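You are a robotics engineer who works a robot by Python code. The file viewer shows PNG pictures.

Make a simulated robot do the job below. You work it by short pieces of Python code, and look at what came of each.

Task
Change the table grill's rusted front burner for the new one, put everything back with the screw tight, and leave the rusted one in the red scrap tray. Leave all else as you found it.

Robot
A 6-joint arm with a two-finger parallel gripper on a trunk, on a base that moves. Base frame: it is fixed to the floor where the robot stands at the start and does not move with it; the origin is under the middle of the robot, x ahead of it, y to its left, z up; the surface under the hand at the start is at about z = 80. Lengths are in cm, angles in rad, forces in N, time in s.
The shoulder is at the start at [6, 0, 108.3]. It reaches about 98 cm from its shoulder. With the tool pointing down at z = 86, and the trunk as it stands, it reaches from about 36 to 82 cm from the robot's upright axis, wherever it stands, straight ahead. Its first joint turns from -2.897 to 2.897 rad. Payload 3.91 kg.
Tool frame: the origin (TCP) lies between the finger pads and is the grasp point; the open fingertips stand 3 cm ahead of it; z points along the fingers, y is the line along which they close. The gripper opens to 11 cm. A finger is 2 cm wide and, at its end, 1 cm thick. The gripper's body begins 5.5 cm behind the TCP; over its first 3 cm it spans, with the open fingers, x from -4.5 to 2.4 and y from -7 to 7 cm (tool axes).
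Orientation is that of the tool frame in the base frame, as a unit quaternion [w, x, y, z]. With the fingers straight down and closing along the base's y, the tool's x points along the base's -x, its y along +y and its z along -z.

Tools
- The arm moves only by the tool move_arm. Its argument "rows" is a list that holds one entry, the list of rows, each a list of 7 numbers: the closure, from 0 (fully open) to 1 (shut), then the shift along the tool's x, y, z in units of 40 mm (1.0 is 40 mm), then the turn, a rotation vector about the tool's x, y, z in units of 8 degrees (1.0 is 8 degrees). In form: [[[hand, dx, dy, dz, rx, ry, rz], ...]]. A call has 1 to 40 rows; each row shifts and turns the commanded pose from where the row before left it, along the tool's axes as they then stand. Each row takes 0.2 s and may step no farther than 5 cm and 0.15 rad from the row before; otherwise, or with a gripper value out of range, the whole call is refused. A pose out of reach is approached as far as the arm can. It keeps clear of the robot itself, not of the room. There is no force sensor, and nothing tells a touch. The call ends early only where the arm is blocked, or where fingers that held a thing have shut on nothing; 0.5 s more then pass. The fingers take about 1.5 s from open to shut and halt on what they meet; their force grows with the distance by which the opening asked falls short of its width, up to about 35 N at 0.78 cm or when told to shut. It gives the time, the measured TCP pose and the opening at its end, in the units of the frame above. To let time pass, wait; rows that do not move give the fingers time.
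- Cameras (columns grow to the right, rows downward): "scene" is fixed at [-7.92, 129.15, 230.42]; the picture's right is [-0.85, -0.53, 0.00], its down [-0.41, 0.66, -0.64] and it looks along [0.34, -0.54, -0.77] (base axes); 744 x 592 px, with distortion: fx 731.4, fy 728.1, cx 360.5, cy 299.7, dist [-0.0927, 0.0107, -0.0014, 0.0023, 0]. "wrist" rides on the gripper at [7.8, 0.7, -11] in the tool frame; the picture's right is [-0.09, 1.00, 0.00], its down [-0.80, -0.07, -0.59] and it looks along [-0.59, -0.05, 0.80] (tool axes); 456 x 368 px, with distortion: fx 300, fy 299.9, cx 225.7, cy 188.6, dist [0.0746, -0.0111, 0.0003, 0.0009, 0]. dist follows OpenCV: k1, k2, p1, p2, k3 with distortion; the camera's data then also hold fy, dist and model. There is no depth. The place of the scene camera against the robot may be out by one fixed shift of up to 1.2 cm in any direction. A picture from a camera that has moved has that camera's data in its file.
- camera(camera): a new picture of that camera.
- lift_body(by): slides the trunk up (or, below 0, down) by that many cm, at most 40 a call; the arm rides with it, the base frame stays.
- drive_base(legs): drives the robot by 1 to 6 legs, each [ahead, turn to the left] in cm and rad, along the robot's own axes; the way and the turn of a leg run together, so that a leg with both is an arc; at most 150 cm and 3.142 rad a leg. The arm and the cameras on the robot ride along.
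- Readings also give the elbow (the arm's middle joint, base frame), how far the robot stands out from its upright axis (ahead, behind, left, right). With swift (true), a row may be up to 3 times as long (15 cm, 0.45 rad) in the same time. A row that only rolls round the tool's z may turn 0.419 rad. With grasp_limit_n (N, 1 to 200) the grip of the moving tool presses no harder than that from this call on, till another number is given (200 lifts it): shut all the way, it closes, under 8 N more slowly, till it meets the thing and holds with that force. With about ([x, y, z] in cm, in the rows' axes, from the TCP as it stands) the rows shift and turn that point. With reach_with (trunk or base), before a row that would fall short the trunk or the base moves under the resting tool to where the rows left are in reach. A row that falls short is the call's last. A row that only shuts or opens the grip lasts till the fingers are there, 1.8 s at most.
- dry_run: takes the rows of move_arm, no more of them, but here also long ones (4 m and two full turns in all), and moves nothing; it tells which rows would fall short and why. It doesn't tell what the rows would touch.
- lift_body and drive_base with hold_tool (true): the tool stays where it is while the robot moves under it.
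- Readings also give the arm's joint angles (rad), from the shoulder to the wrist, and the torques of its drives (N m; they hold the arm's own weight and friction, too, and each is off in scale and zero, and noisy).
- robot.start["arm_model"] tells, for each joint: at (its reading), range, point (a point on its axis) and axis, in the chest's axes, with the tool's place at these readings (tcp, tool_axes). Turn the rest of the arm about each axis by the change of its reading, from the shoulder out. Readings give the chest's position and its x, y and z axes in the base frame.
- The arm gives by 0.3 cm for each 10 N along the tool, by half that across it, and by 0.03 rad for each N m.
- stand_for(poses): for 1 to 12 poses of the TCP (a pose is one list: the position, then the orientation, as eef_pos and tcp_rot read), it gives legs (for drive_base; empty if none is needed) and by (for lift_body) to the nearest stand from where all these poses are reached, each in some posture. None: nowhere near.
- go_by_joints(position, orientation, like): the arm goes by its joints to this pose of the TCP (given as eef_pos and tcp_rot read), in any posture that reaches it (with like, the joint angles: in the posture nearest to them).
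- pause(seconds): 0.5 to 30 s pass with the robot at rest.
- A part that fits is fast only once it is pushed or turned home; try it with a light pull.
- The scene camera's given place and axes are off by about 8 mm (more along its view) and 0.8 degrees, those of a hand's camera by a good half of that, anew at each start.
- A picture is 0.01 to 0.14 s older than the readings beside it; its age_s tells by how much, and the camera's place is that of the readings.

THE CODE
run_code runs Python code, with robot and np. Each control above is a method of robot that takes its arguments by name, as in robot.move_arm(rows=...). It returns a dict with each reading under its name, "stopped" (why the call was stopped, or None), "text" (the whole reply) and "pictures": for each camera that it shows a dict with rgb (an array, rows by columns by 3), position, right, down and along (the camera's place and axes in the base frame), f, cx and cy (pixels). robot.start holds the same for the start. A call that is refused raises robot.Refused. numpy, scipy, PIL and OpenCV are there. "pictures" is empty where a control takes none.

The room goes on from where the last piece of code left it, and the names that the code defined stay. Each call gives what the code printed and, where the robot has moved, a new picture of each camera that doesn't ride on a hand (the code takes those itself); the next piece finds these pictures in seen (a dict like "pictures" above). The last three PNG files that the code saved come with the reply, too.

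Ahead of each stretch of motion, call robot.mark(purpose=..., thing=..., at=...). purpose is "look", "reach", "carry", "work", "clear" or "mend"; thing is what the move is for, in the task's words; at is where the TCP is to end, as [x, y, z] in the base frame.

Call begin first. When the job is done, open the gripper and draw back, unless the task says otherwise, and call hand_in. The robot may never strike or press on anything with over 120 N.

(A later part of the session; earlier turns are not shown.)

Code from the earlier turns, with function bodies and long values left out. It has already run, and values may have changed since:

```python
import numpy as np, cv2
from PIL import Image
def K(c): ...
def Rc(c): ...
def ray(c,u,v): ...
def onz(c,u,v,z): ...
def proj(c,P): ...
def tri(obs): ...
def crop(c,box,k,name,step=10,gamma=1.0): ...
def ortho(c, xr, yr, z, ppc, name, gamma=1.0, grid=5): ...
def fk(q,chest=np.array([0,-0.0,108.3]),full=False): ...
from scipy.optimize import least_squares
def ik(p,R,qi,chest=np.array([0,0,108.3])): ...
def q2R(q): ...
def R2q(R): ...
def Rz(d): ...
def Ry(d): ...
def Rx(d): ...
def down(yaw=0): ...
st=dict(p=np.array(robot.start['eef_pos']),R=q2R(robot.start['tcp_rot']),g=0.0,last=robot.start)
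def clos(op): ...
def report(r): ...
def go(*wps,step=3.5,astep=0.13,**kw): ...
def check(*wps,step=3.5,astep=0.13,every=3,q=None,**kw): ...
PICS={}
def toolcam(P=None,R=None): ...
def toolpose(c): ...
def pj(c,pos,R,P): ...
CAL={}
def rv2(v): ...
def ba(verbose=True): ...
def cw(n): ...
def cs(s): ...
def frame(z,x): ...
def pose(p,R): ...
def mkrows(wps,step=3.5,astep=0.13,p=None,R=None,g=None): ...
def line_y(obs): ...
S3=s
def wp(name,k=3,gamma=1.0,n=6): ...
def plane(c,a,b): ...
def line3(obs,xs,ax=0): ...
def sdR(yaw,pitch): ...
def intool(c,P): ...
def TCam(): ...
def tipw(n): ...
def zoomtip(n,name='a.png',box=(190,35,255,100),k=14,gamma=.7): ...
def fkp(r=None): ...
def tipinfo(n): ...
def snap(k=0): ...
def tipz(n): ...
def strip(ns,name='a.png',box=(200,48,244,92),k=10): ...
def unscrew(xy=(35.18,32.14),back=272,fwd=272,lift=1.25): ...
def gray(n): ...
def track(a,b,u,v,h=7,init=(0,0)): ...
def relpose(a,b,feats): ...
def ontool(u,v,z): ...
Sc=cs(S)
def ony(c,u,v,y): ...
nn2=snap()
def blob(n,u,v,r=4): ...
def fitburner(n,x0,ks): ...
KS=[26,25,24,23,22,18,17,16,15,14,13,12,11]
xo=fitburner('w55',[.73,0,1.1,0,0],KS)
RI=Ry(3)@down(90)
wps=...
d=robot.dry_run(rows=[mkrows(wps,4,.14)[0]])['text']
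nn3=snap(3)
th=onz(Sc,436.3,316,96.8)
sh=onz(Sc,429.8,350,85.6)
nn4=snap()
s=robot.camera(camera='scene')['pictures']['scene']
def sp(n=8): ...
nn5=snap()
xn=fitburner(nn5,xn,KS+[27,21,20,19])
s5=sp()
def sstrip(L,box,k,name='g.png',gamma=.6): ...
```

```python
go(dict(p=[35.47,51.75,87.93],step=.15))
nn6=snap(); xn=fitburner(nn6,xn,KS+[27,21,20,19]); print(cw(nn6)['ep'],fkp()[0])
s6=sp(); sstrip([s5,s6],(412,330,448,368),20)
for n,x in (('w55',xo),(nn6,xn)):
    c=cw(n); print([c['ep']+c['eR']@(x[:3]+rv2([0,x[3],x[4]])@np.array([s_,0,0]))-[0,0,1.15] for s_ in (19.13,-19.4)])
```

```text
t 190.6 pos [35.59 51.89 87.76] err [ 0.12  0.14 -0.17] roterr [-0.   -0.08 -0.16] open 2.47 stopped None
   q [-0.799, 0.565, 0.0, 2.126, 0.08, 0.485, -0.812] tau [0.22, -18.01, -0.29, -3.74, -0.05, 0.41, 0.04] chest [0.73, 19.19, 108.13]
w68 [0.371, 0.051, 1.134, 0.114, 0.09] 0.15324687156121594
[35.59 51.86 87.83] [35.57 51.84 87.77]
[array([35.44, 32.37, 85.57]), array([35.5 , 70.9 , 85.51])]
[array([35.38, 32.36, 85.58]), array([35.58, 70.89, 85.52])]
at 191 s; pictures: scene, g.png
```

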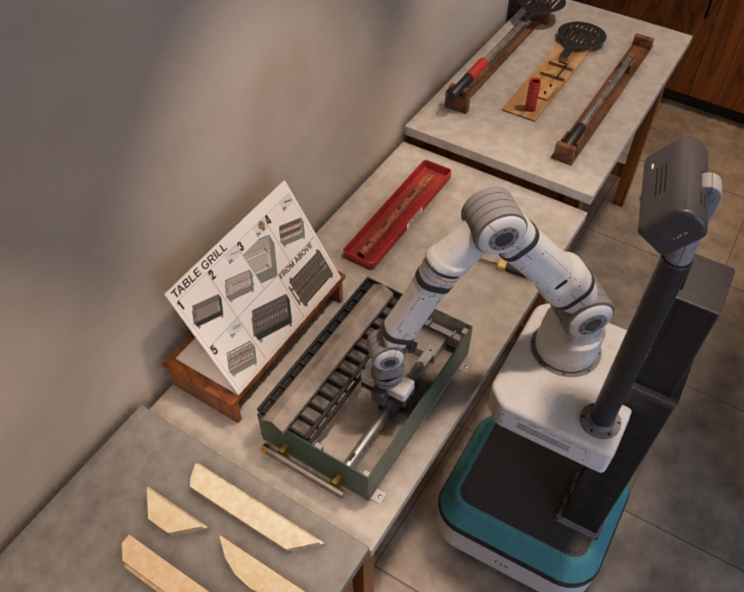

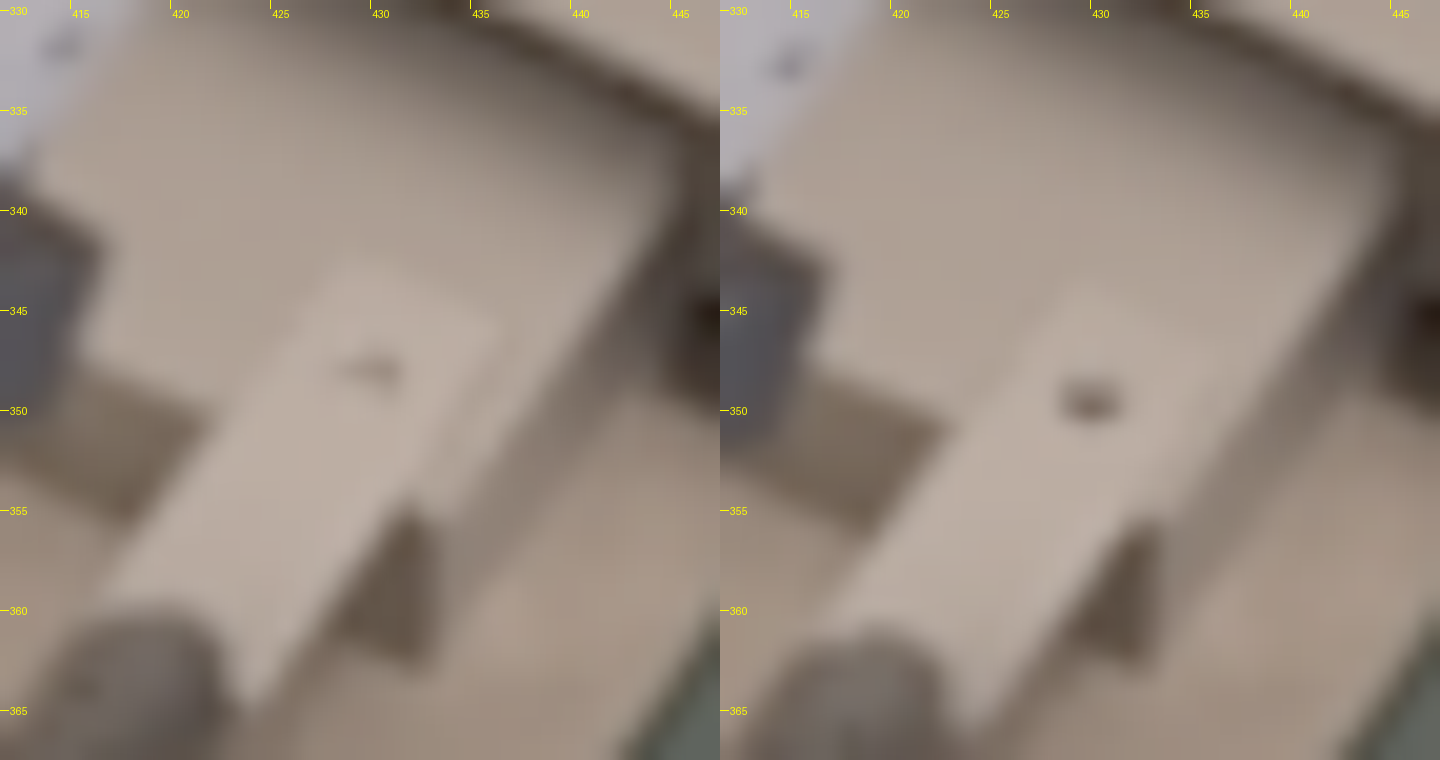

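```python
robot.mark(purpose='clear',thing='new burner',at=[35.5,52,101.3])
go(dict(g=clos(3.9)),dict(p=[35.7,51.8,92],ein=True,step=2),dict(p=[35.5,52,101.3],R=down(90)))
n1=snap(); c=cw(n1); ortho(c,(29,43),(44,74),85.7,45,'o.png',gamma=.8,grid=2)
robot.mark(purpose='reach',thing='screw',at=[47.85,18.2,83.9])
go(dict(p=[35.7,36.5,97.5],g=clos(2.3)))
n2=snap(); c=cw(n2); uv=proj(c,[35.38,32.15,85.75])[0]; print(uv); u,v=int(uv[0]),int(uv[1]); crop(c,(u-35,max(v-30,0),u+35,v+35),14,'a.png',step=5,gamma=.8)
```

```text
t 193.1 pos [ 35.64  52.12 101.15] err [ 0.14  0.12 -0.15] roterr [ 0.16 -0.    0.4 ] open 3.96 stopped None
   q [-0.819, 0.293, 0.0, 2.075, 0.005, 0.773, -0.735] tau [0.55, -14.65, -0.37, -5.92, 0.26, 0.17, 0.01] chest [0.72, 19.19, 108.12]
t 194.9 pos [35.78 36.77 97.44] err [ 0.08  0.27 -0.06] roterr [ 0.16 -0.    0.4 ] open 2.36 stopped None
   q [-0.511, 0.175, 0.0, 2.396, 0.0, 0.569, -1.038] tau [0.29, -10.75, -0.43, -4.79, 0.06, 0.11, 0.03] chest [0.71, 19.19, 108.13]
[220.79  27.24]
at 195 s; pictures: scene, o.png, a.png
```

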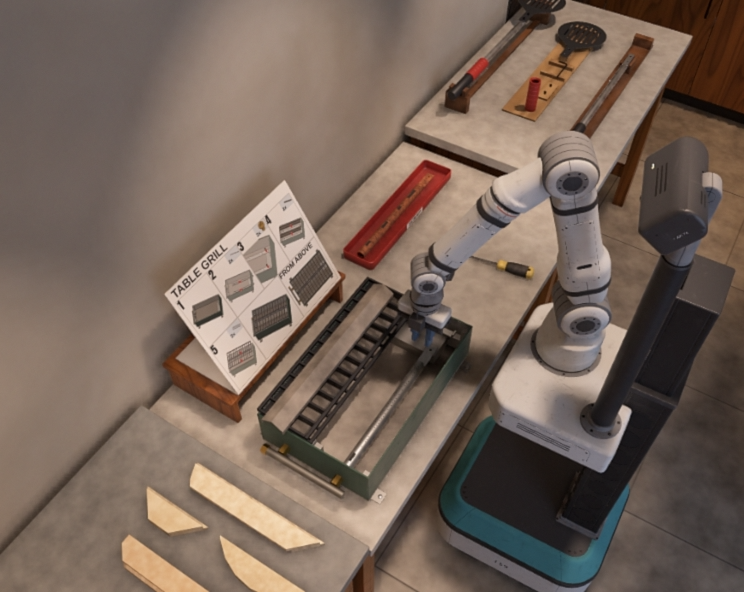

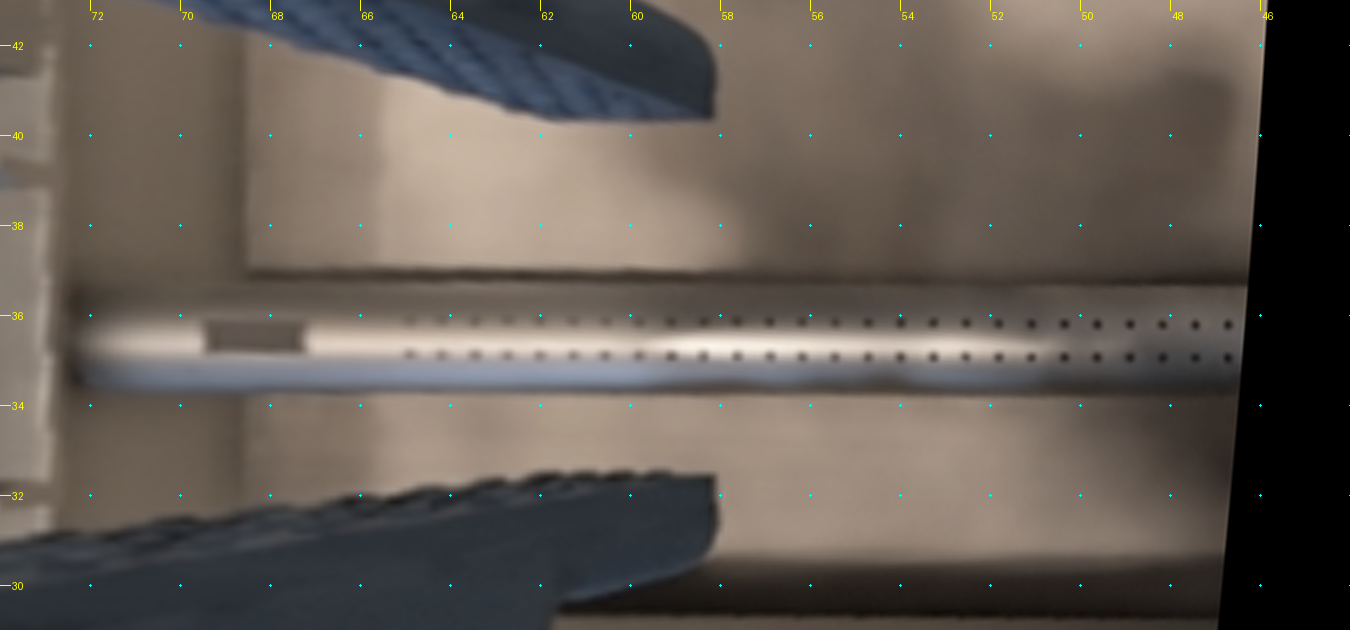

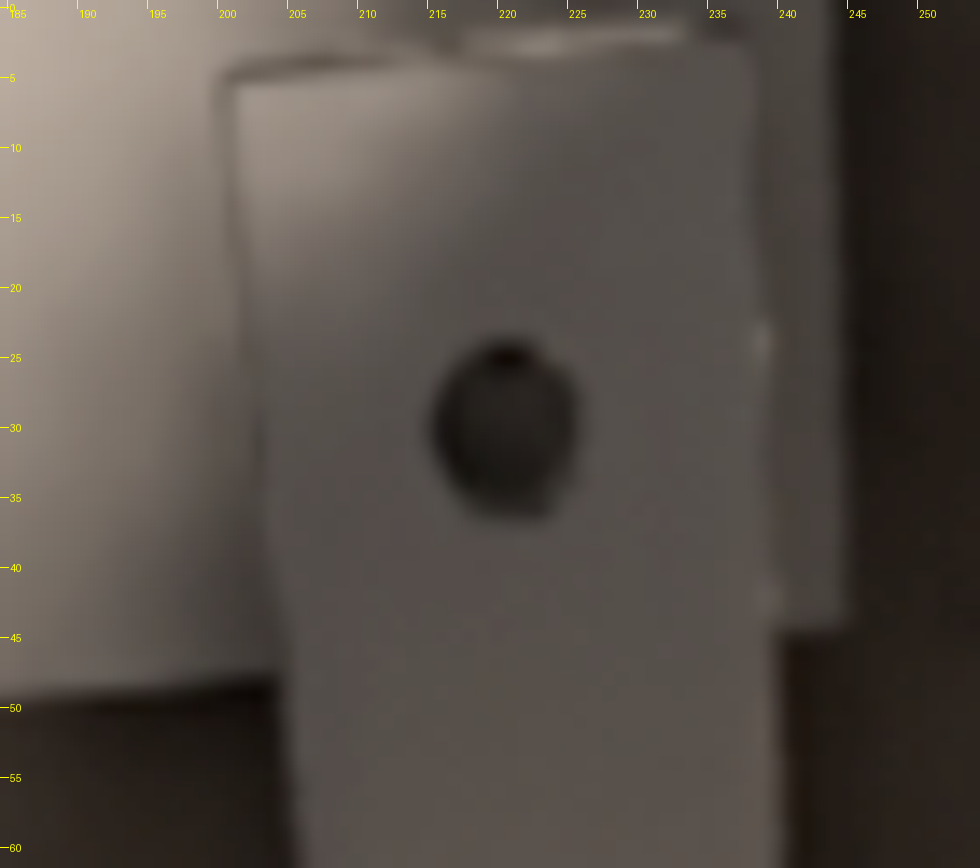

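```python
c=cw(n2); h_=onz(c,220.5,30.2,85.75); print(h_,onz(c,245,44.3,85.6)-h_)
c=cw('w46'); print(onz(c,170,174.3,85.6)-onz(c,218,132.5,85.75)-[0,1.43,0], onz(c,249.5,120,85.6)-onz(c,218,132.5,85.75))
go(dict(p=[39.5,22.5,97.8]),dict(p=[46,18.3,94]),dict(p=[47.7,18.1,89],step=2.5),dict(p=[47.7,18.1,85.0],g=clos(1.8),step=1.2,eout=True),dict(n=2),grasp_limit_n=12)
n=snap(); c=cw(n); print(c['ep'],fkp()[0],proj(c,[47.88,18.22,81.2])); crop(c,(170,90,275,200),10,'a.png',step=5,gamma=.55)
```

```text
[35.41 32.32 85.75] [-1.59  1.   -0.15]
[ 2.93  0.93 -0.15] [-1.6  -0.45 -0.15]
t 198.8 pos [47.62 18.25 84.81] err [-0.08  0.15 -0.19] roterr [0.   0.16 0.4 ] open 1.76 stopped None
   q [0.056, 0.599, 0.0, 2.217, -0.002, 0.33, -1.604] tau [0.84, -18.42, -0.42, -2.44, 0.22, 0.0, -0.02] chest [0.72, 19.19, 108.13]
[47.67 18.26 84.8 ] [47.69 18.19 84.7 ] [[216.31 152.09]]
at 199 s; pictures: scene, a.png
```

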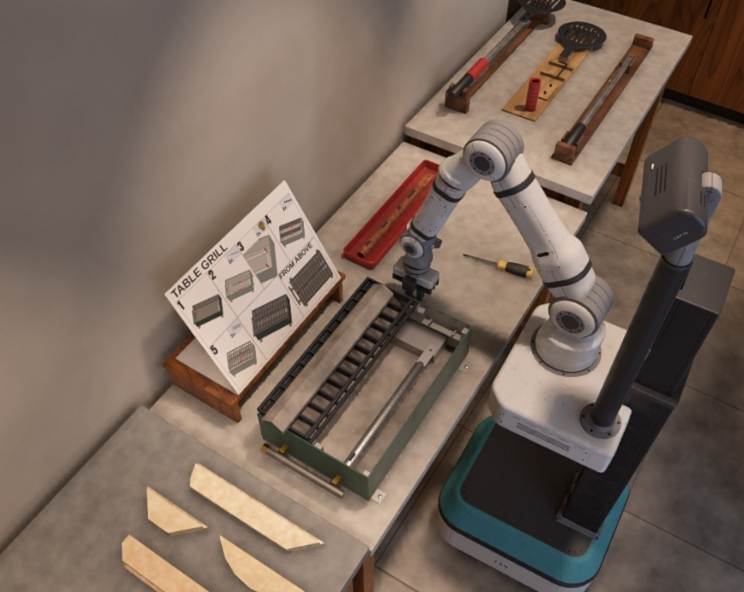

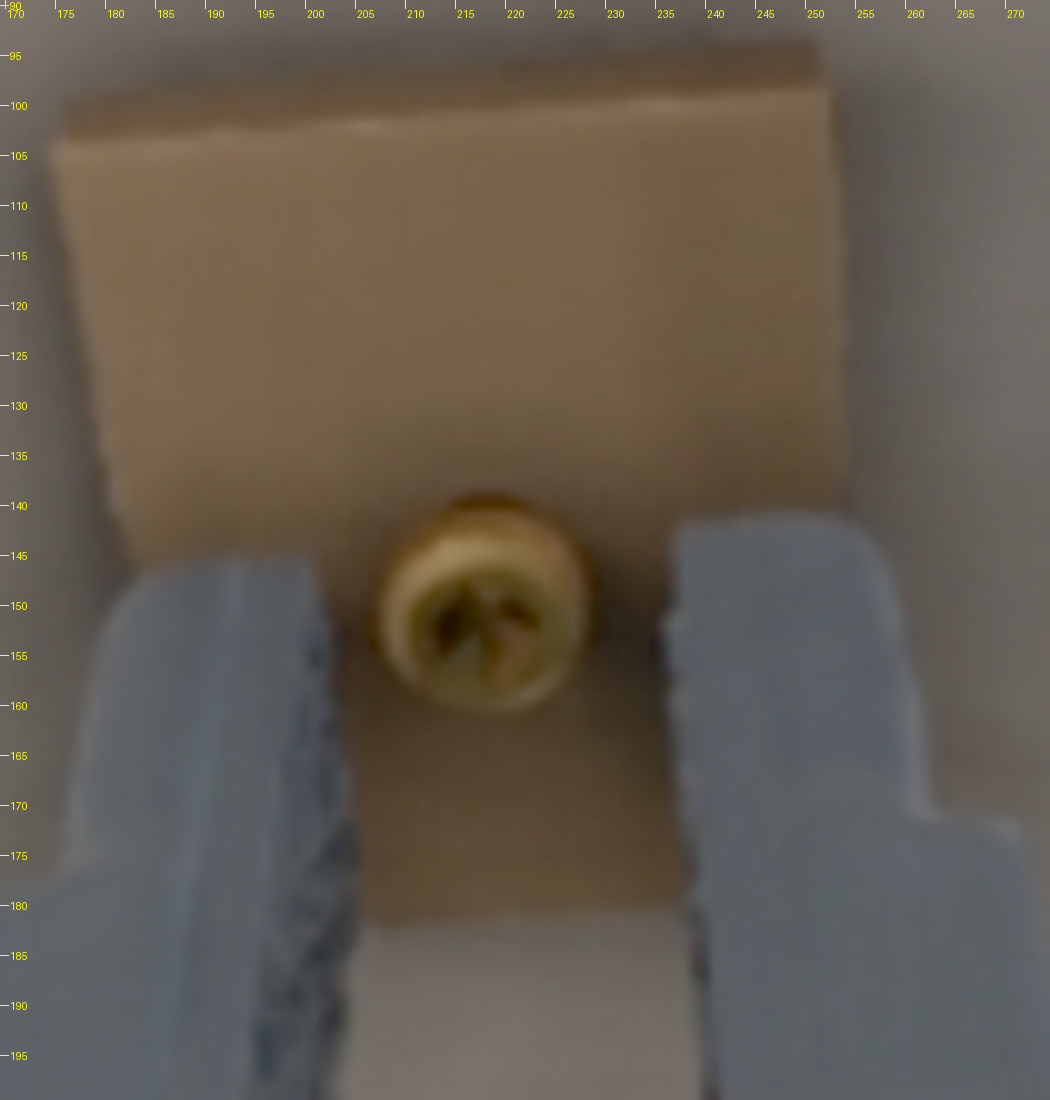

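```python
go(dict(p=[47.78,18.0,84.02],step=.25,eout=True),dict(n=1))
n=snap(); c=cw(n); print(c['ep'],fkp()[0]); strip(['w50',n],box=(170,95,270,200),k=7)
```

```text
t 200.5 pos [47.77 18.09 83.7 ] err [-0.01  0.09 -0.32] roterr [0.08 0.08 0.4 ] open 1.76 stopped None
   q [0.058, 0.627, 0.0, 2.208, 0.0, 0.309, -1.607] tau [1.3, -18.46, -0.58, -1.9, 0.2, 0.12, 0.02] chest [0.72, 19.2, 108.13]
[47.89 18.11 83.84] [47.94 18.12 83.69]
at 200 s; pictures: scene, a.png
```

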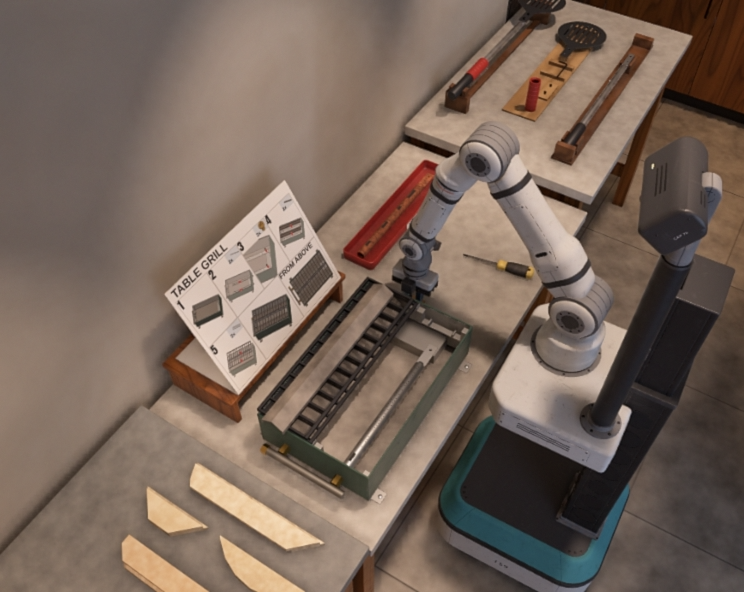

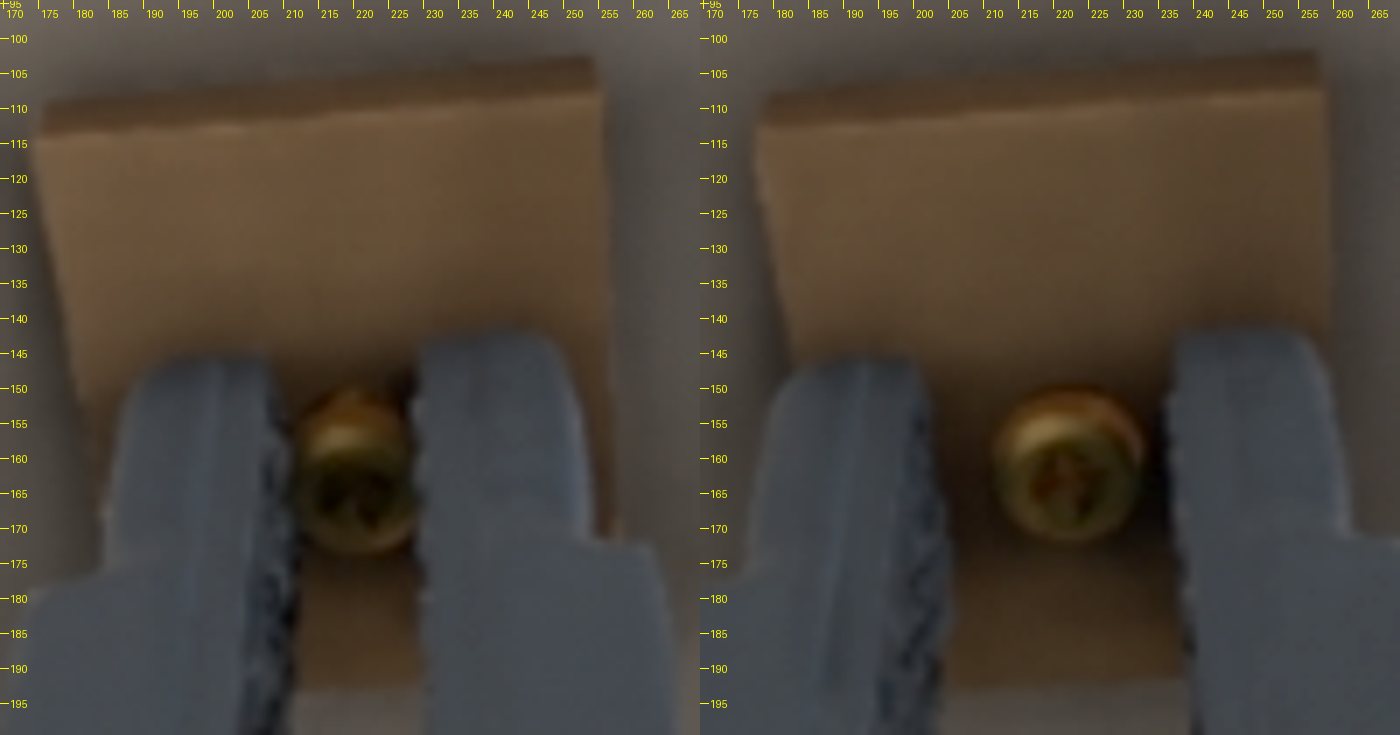

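```python
go(dict(p=[47.71,18.0,84.05],ein=False,eout=False),dict(g=1.0))
n1=snap(); print(cw(n1)['ep'],fkp()[0])
robot.mark(purpose='carry',thing='screw',at=[35.4,32.2,88.95])
go(dict(p=st['p']+[0,0,1.6],step=.45))
n2=snap(); print(cw(n2)['ep'],fkp()[0]); strip(['w48',n1,n2],box=(195,130,245,185))
```

```text
t 201.5 pos [47.85 18.12 83.72] err [ 0.14  0.12 -0.33] roterr [0.08 0.08 0.4 ] open 0.99 stopped None
   q [0.058, 0.625, 0.0, 2.211, -0.002, 0.307, -1.607] tau [0.83, -17.91, -0.76, -2.76, 0.19, 0.03, -0.01] chest [0.72, 19.19, 108.13]
[47.85 18.17 83.83] [47.86 18.1  83.72]
t 203.1 pos [47.7 18.1 85.5] err [-0.01  0.1  -0.15] roterr [0.08 0.08 0.4 ] open 0.98 stopped None
   q [0.059, 0.581, 0.0, 2.217, 0.0, 0.346, -1.609] tau [0.83, -17.77, -0.56, -3.08, 0.12, 0.18, -0.02] chest [0.73, 19.19, 108.13]
[47.77 18.13 85.53] [47.78 18.08 85.44]
at 203 s; pictures: scene, a.png
```

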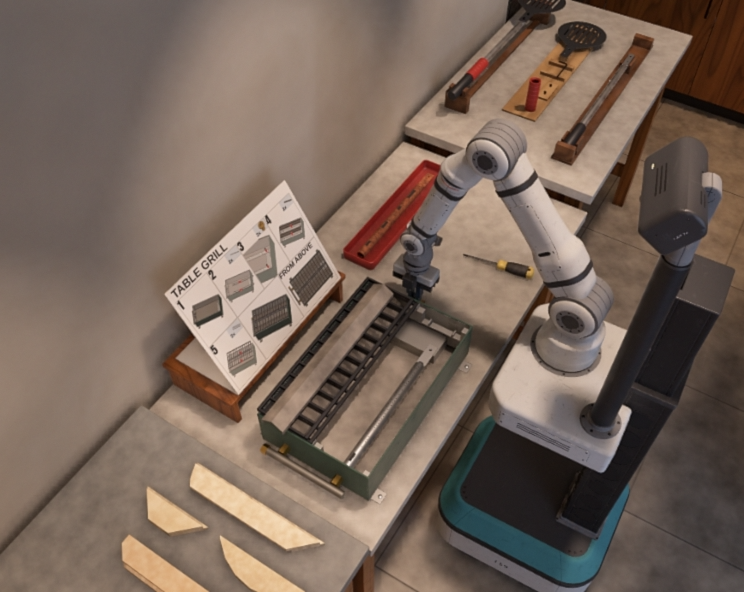

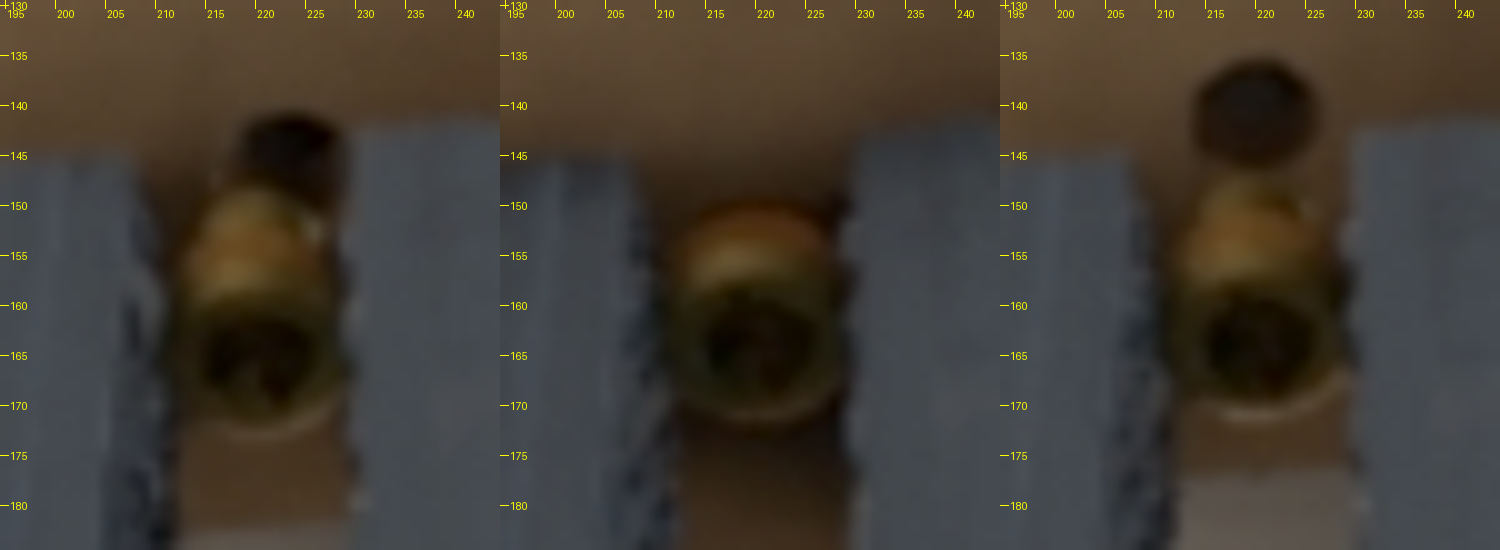

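```python
go(dict(p=[46.5,18.2,94]),dict(p=[40,21.5,97.9]),dict(p=[35.6,31,97.8]),dict(p=[35.32,32.17,94],step=2.2),dict(p=[35.32,32.17,90.2],step=1.2,eout=True),dict(n=2))
n=snap(); c=cw(n); print(c['ep'],fkp()[0]); strip(['w47',n],box=(185,110,255,190))
```

```text
t 207.0 pos [35.35 32.38 90.11] err [ 0.03  0.21 -0.09] roterr [0.08 0.08 0.4 ] open 0.98 stopped None
   q [-0.396, 0.337, 0.0, 2.499, 0.002, 0.305, -1.154] tau [0.48, -12.53, -0.48, -2.11, 0.16, -0.01, 0.0] chest [0.72, 19.19, 108.12]
[35.36 32.43 90.08] [35.45 32.34 89.98]
at 207 s; pictures: scene, a.png
```

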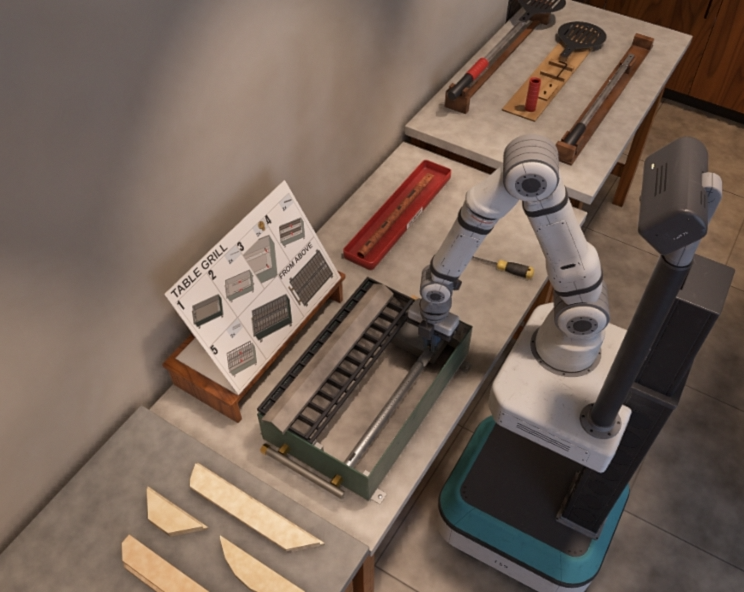

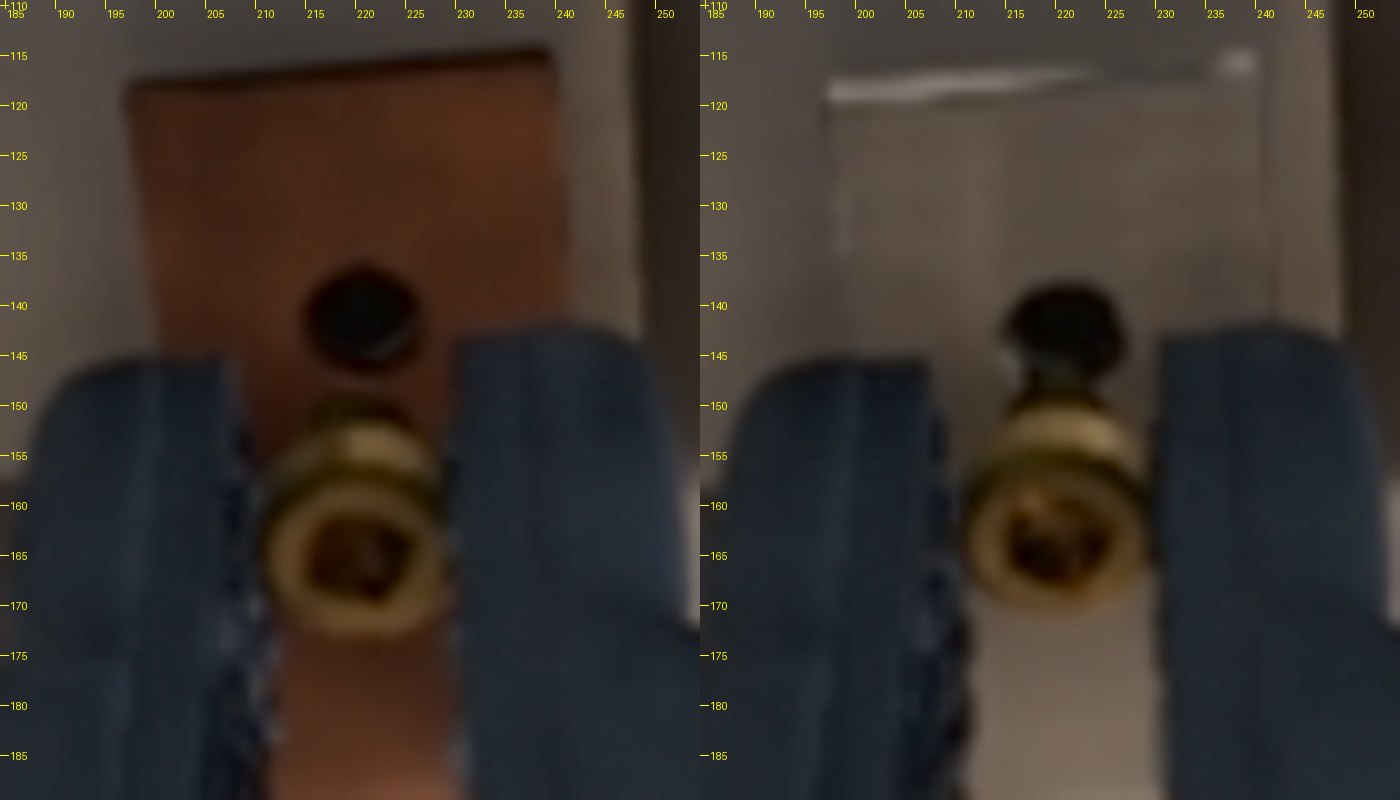

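```python
print(ontool(195,134,88.70-85.77),ontool(197,119.3,90.27-85.77),ontool(197,120,90.05-85.77),'hole',ontool(220.7,141.3,90.27-85.77),ontool(221,143,90.05-85.77))
go(dict(p=[35.32,32.14,89.5],step=.25,eout=True),dict(n=1))
n=snap(); c=cw(n); print(c['ep'],fkp()[0]); strip(['w46',n],box=(185,110,255,190))
```

```text
[ 1.55 -1.12  2.93] [ 1.64 -1.11  4.5 ] [ 1.69 -1.09  4.28] hole [0.2  0.03 4.5 ] [0.21 0.05 4.28]
t 208.3 pos [35.48 32.32 89.45] err [ 0.16  0.18 -0.05] roterr [0.08 0.08 0.4 ] open 0.98 stopped None
   q [-0.396, 0.358, 0.0, 2.501, 0.002, 0.284, -1.154] tau [0.76, -12.69, -0.22, -2.46, 0.14, 0.02, 0.01] chest [0.72, 19.19, 108.12]
[35.5  32.44 89.45] [35.39 32.31 89.3 ]
at 208 s; pictures: scene, a.png
```

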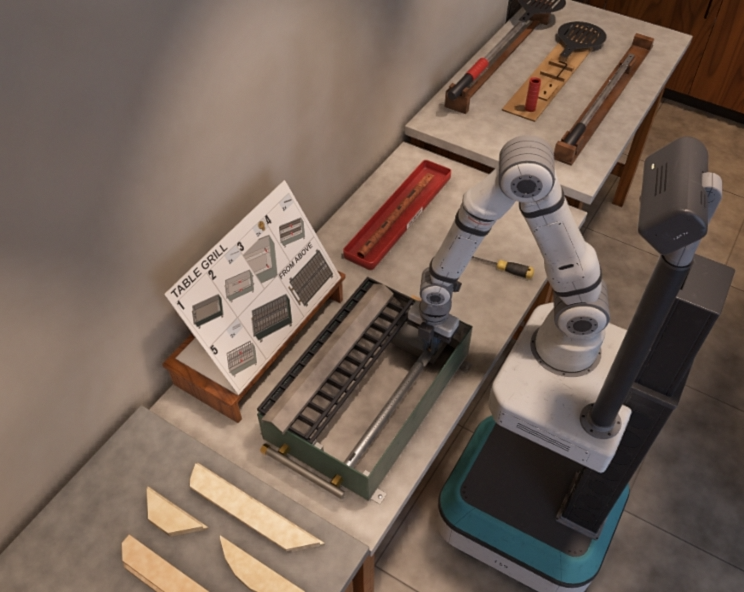

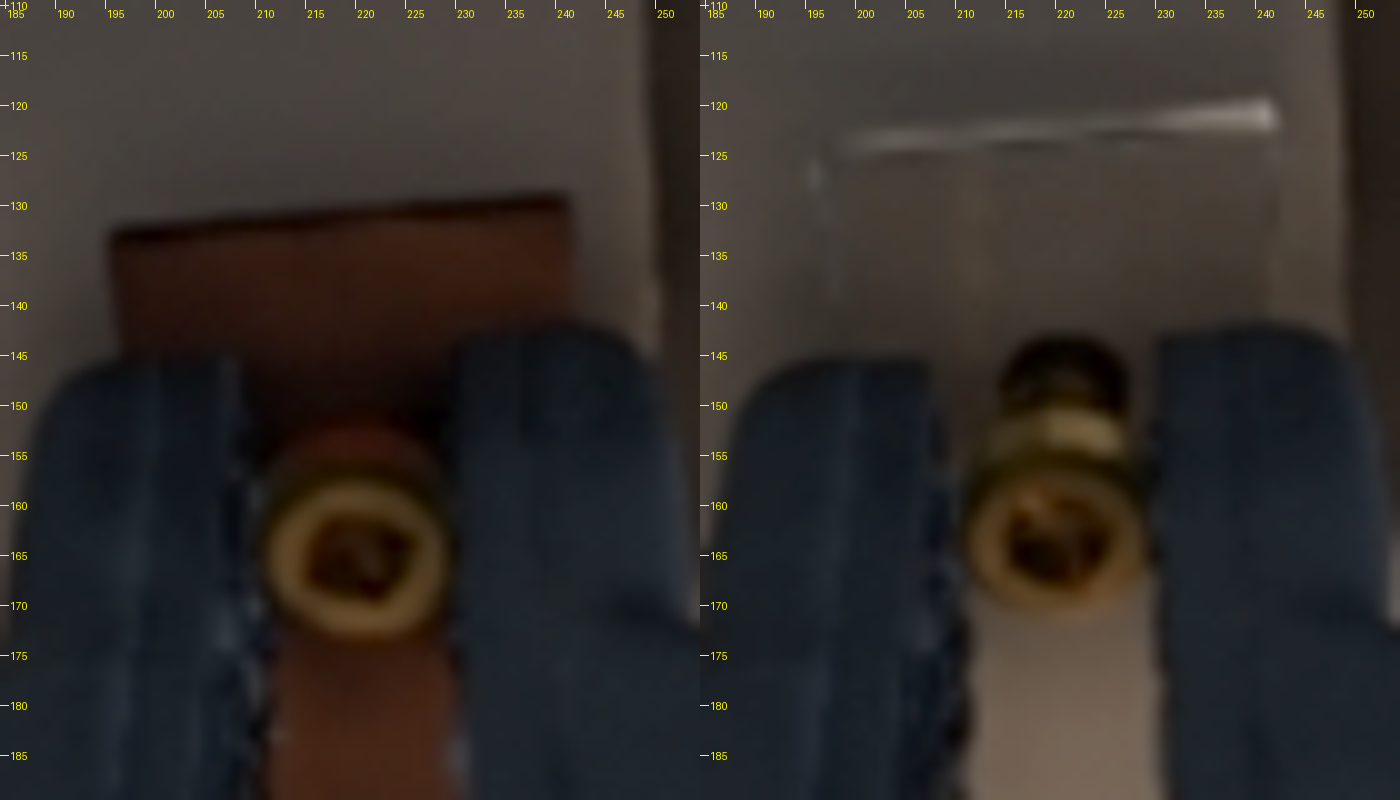

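```python
print(ontool(221,148.5,3.63))
go(dict(p=[35.29,32.05,89.4],step=.15),dict(p=[35.29,32.05,88.98],step=.18,eout=True),dict(n=1))
n=snap(); c=cw(n); print(c['ep'],fkp()[0]); strip(['w46',n],box=(185,110,255,190))
```

```text
[0.23 0.06 3.63]
t 209.9 pos [35.27 32.38 88.9 ] err [-0.02  0.33 -0.08] roterr [ 0.08 -0.08  0.4 ] open 0.99 stopped None
   q [-0.394, 0.375, 0.0, 2.505, 0.0, 0.262, -1.155] tau [-0.69, -12.3, -0.54, -1.73, 0.31, 0.34, -0.01] chest [0.74, 19.18, 108.13]
[35.33 32.3  88.91] [35.35 32.19 88.71]
at 210 s; pictures: scene, a.png
```

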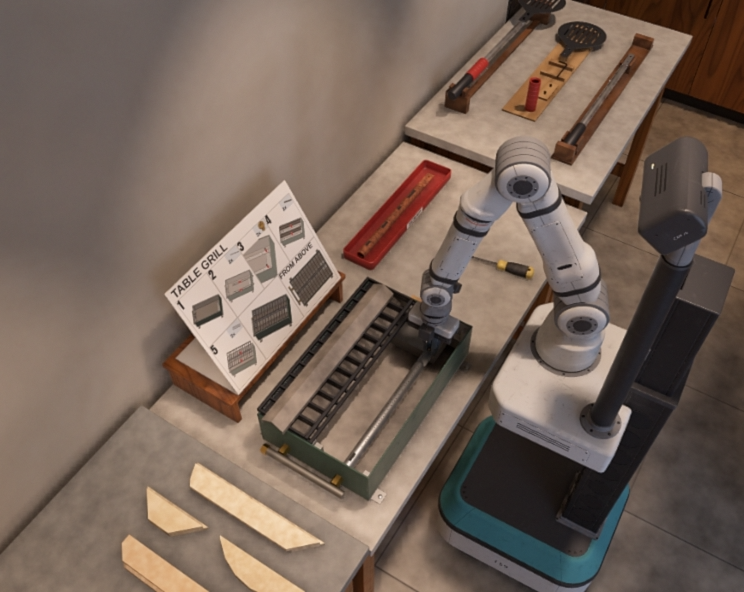

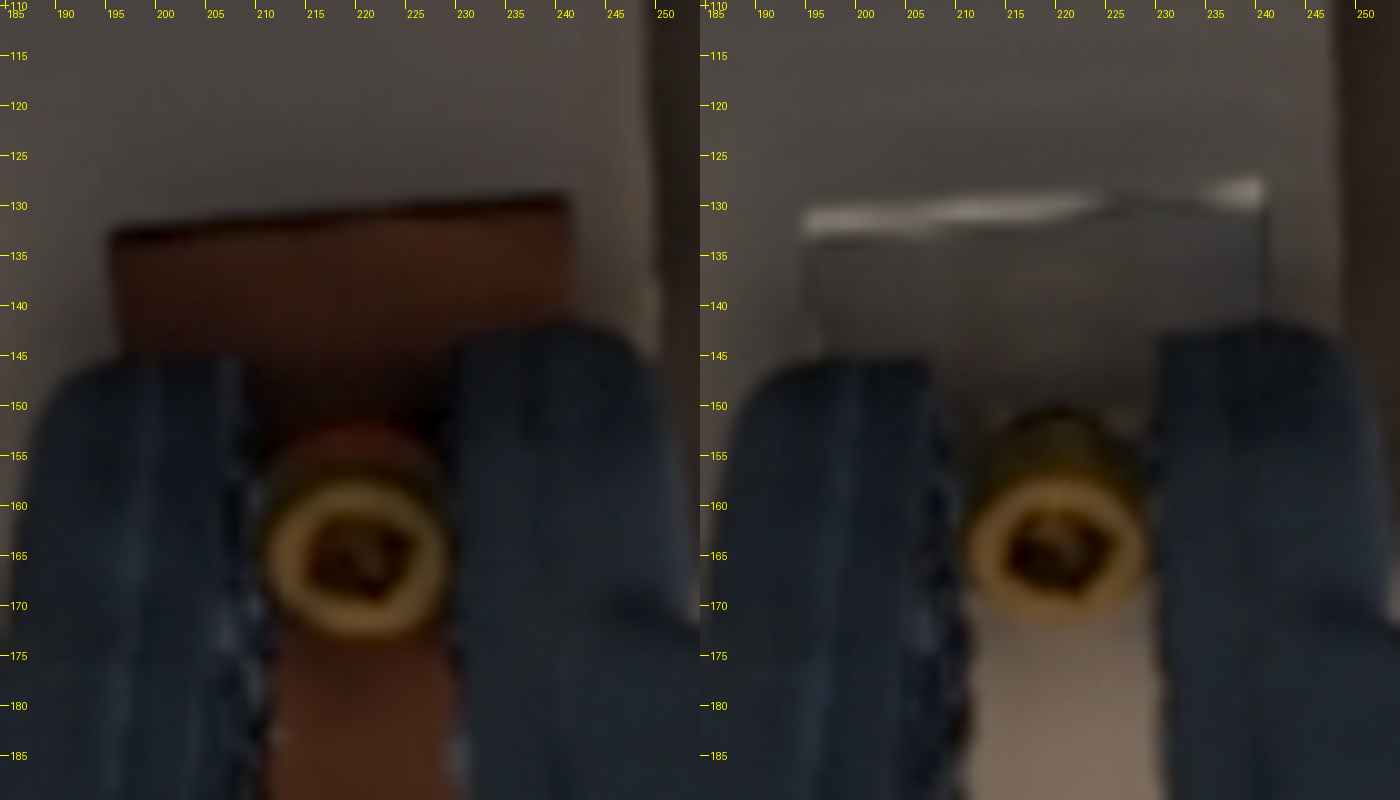

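```python
go(dict(p=[35.31,32.14,88.98],ein=False,eout=False),dict(n=1),dict(g=clos(2.3)))
n1=snap(); print(cw(n1)['ep'],fkp()[0])
robot.mark(purpose='clear',thing='screw',at=[35.3,32.1,90.6])
go(dict(p=[35.3,32.08,90.6]),step=.8)
n2=snap(); print(cw(n2)['ep'],fkp()[0]); strip([n1,n2,'w45'],box=(192,110,248,180),k=9)
```

```text
t 210.8 pos [35.28 32.37 88.95] err [-0.03  0.23 -0.03] roterr [-0.16  0.    0.32] open 2.3 stopped None
   q [-0.398, 0.374, 0.0, 2.505, -0.007, 0.264, -1.147] tau [0.94, -13.16, -0.56, -2.5, 0.21, 0.14, -0.04] chest [0.72, 19.19, 108.13]
[35.22 32.38 89.  ] [35.28 32.27 88.75]
t 212.1 pos [35.39 32.25 90.64] err [0.09 0.17 0.04] roterr [-0.16  0.    0.32] open 2.3 stopped None
   q [-0.391, 0.323, 0.0, 2.501, -0.003, 0.318, -1.155] tau [0.73, -12.61, -0.85, -2.6, 0.14, 0.11, -0.01] chest [0.71, 19.19, 108.13]
[35.41 32.2  90.63] [35.41 32.12 90.41]
at 212 s; pictures: scene, a.png
```

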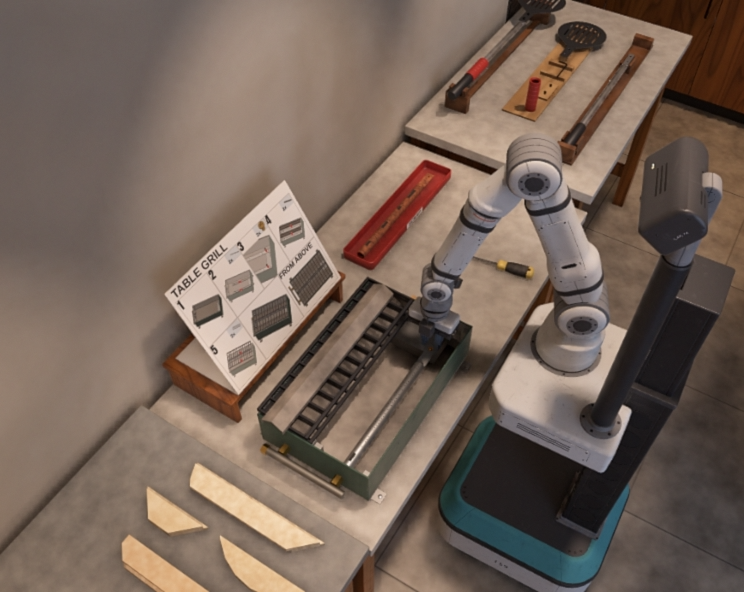

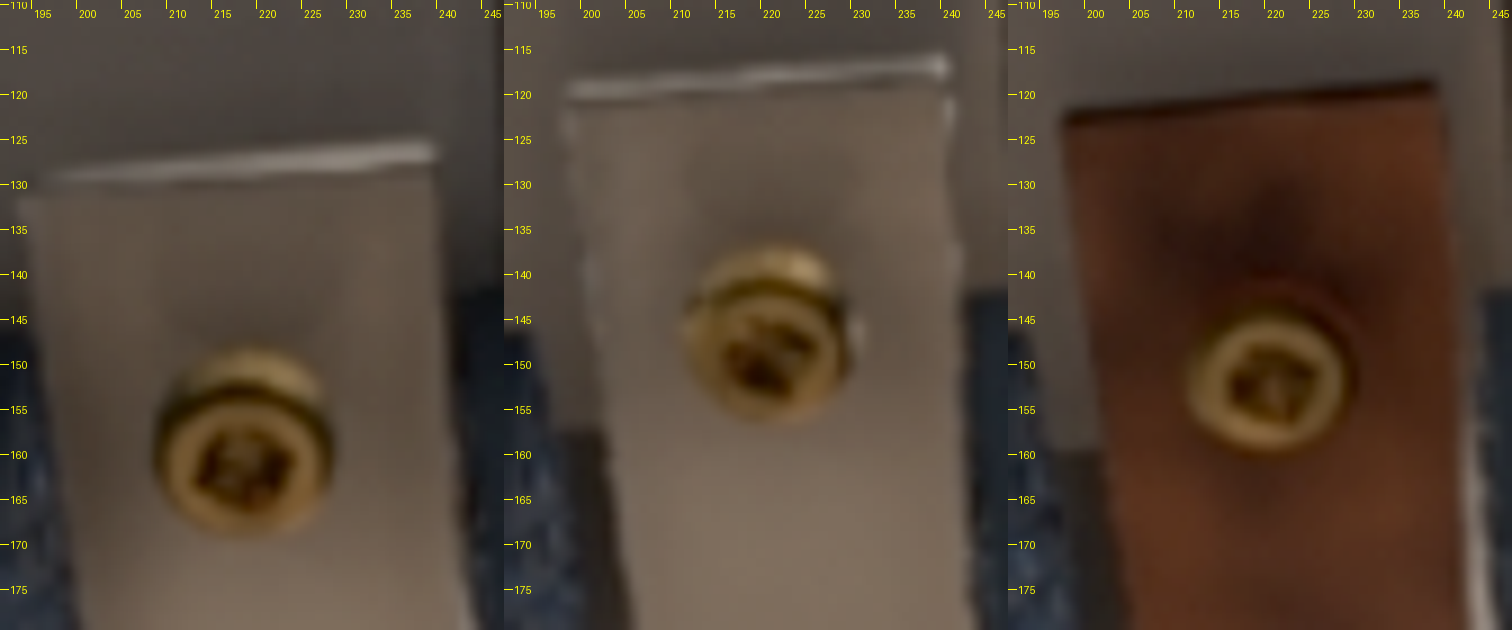

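```python
ims=[ortho(cw(n),(34.4,36.4),(31.2,33.2),86.42,220,None,gamma=.6,grid=5) for n in (n1,n2,'w45')]
Image.fromarray(np.hstack([np.array(i) for i in ims])).save('o.png')
robot.mark(purpose='reach',thing='screwdriver',at=[26.05,-7.6,81.66])
wps=[dict(p=[35.3,32.1,96],step=3),dict(p=[36,30,98.5],R=down(75),astep=.26),dict(p=[39,19,99],R=down(-5),astep=.26,g=clos(5.2)),dict(p=[38.5,7,99],R=down(-85),astep=.26),dict(p=[28,-7.5,92.5],R=sdR(28,48),astep=.2),dict(p=[23,-8.0,83.6],R=sdR(7,8))]
d=robot.dry_run(rows=[mkrows(wps,4,.14)[0]])['text']; assert d=='every row is in reach',d
go(*wps,step=4,astep=.14,swift=True,grasp_limit_n=200)
n=snap(3); c=cw(n); print(c['ep']); print(proj(c,[CAL['X']['sdtip'],CAL['X']['hang']]))
```

```text
t 218.7 pos [23.24 -8.01 83.41] err [ 0.24 -0.01 -0.19] roterr [-0.16  0.12  0.16] open 5.22 stopped None
   q [1.717, 1.108, 0.0, 2.335, 1.379, 1.363, -0.302] tau [1.67, -18.18, -0.48, 2.75, -0.34, 1.27, -0.03] chest [0.72, 19.19, 108.13]
[23.3  -7.94 83.39]
[[222.35  58.24]
 [215.2  153.3 ]]
at 219 s; pictures: scene, o.png, w80.png
```

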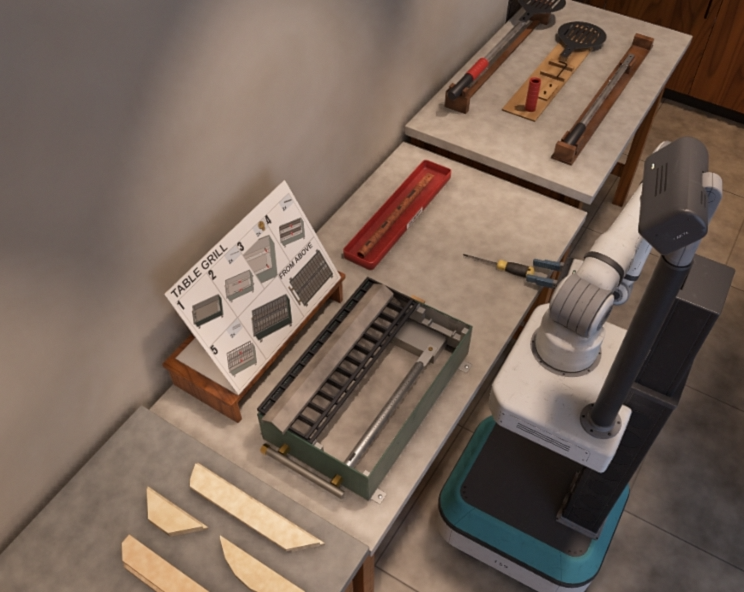

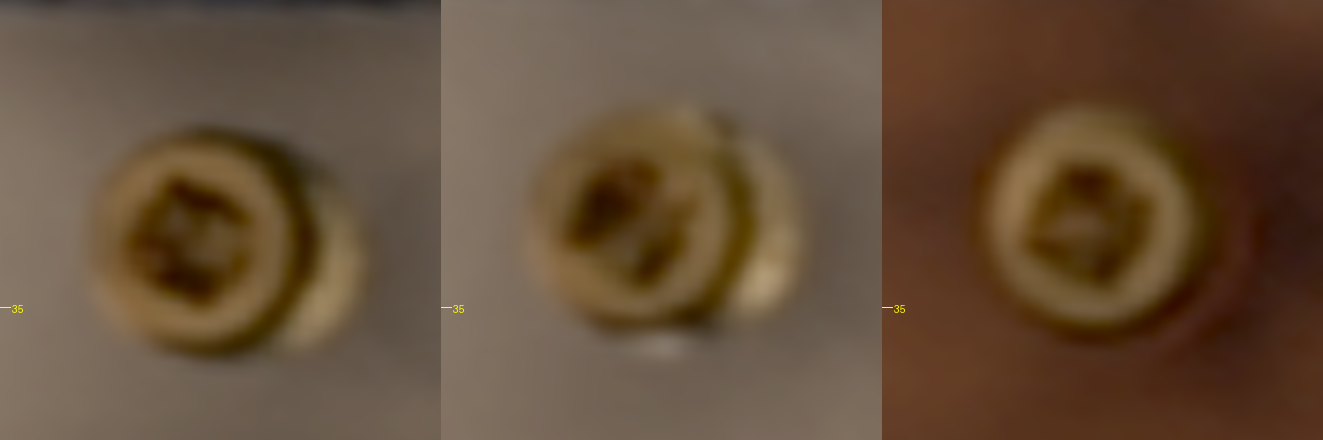

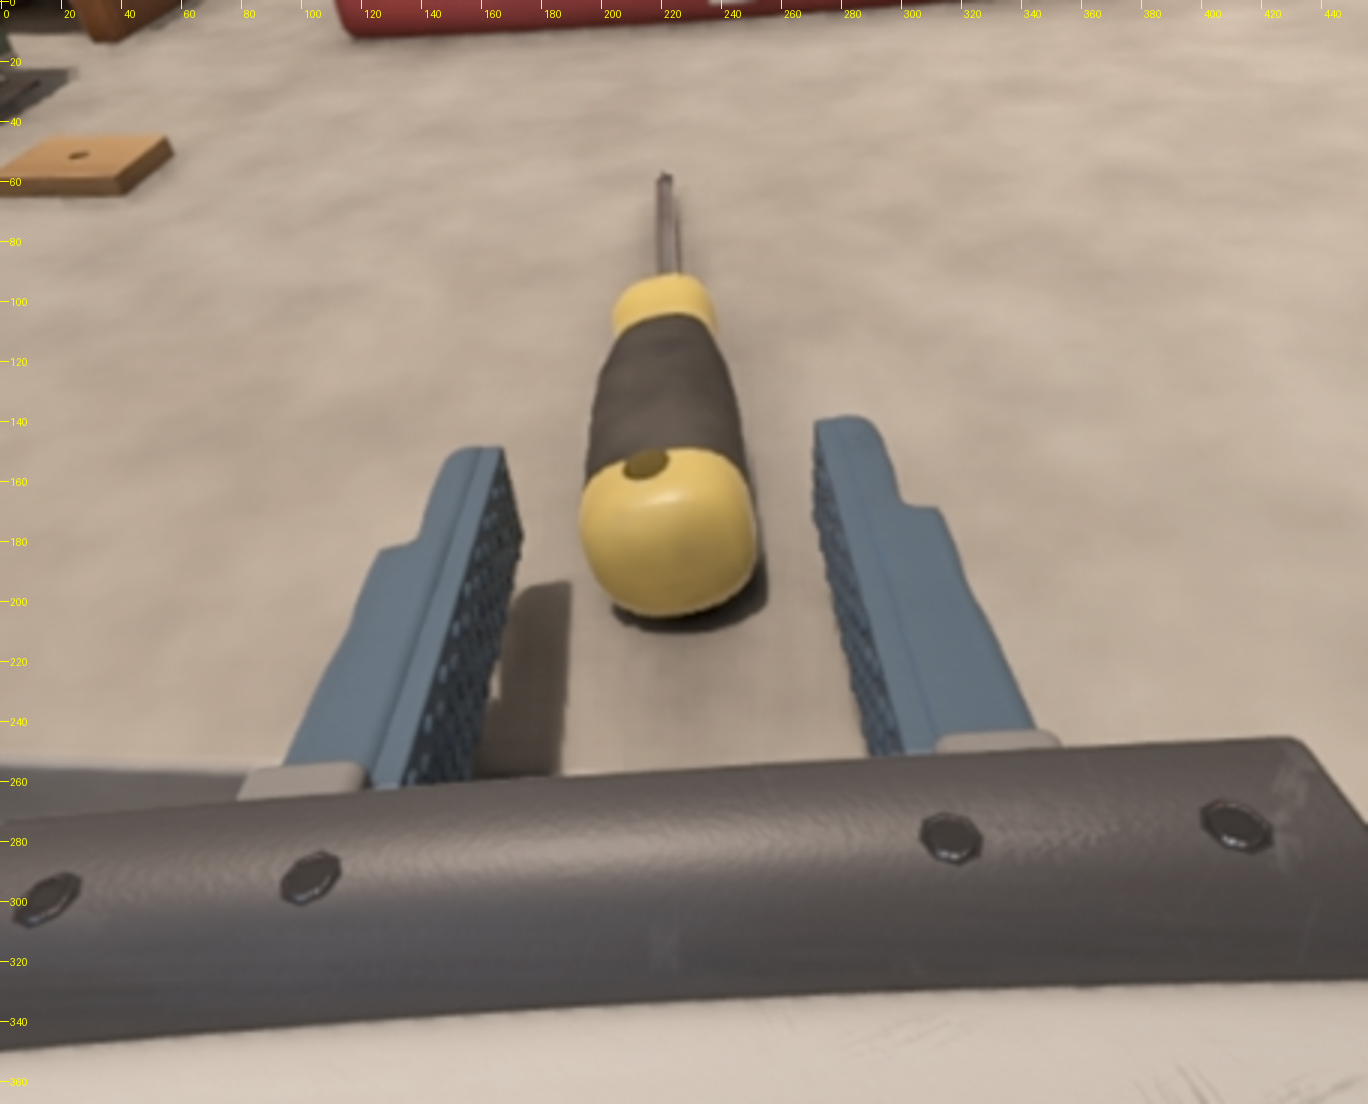

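```python
go(dict(p=[24.2,-7.85,82.0],R=sdR(7.1,3.5),step=1.2),dict(p=[26.0,-7.6,81.7],g=clos(4.3),step=1.0,eout=True),dict(n=1))
n=snap(); c=cw(n); print(c['ep'],fkp()[0]); strip(['w19',n],box=(170,55,270,245),k=6)
print([track('w19',n,u,v,6)-[u,v] for u,v in ((221,73),(210,164),(220,110))])
```

```text
t 220.2 pos [26.23 -7.6  81.65] err [ 0.23  0.   -0.05] roterr [-0.03  0.15  0.12] open 4.27 stopped None
   q [1.627, 1.208, 0.0, 2.288, 1.449, 1.457, -0.353] tau [0.69, -19.16, -0.63, 3.23, -0.24, 1.21, -0.02] chest [0.71, 19.18, 108.12]
[26.16 -7.51 81.64] [26.16 -7.52 81.47]
[array([ 0.72, -1.86]), array([ 2.04, -0.33]), array([ 0.87, -1.  ])]
at 220 s; pictures: scene, a.png
```

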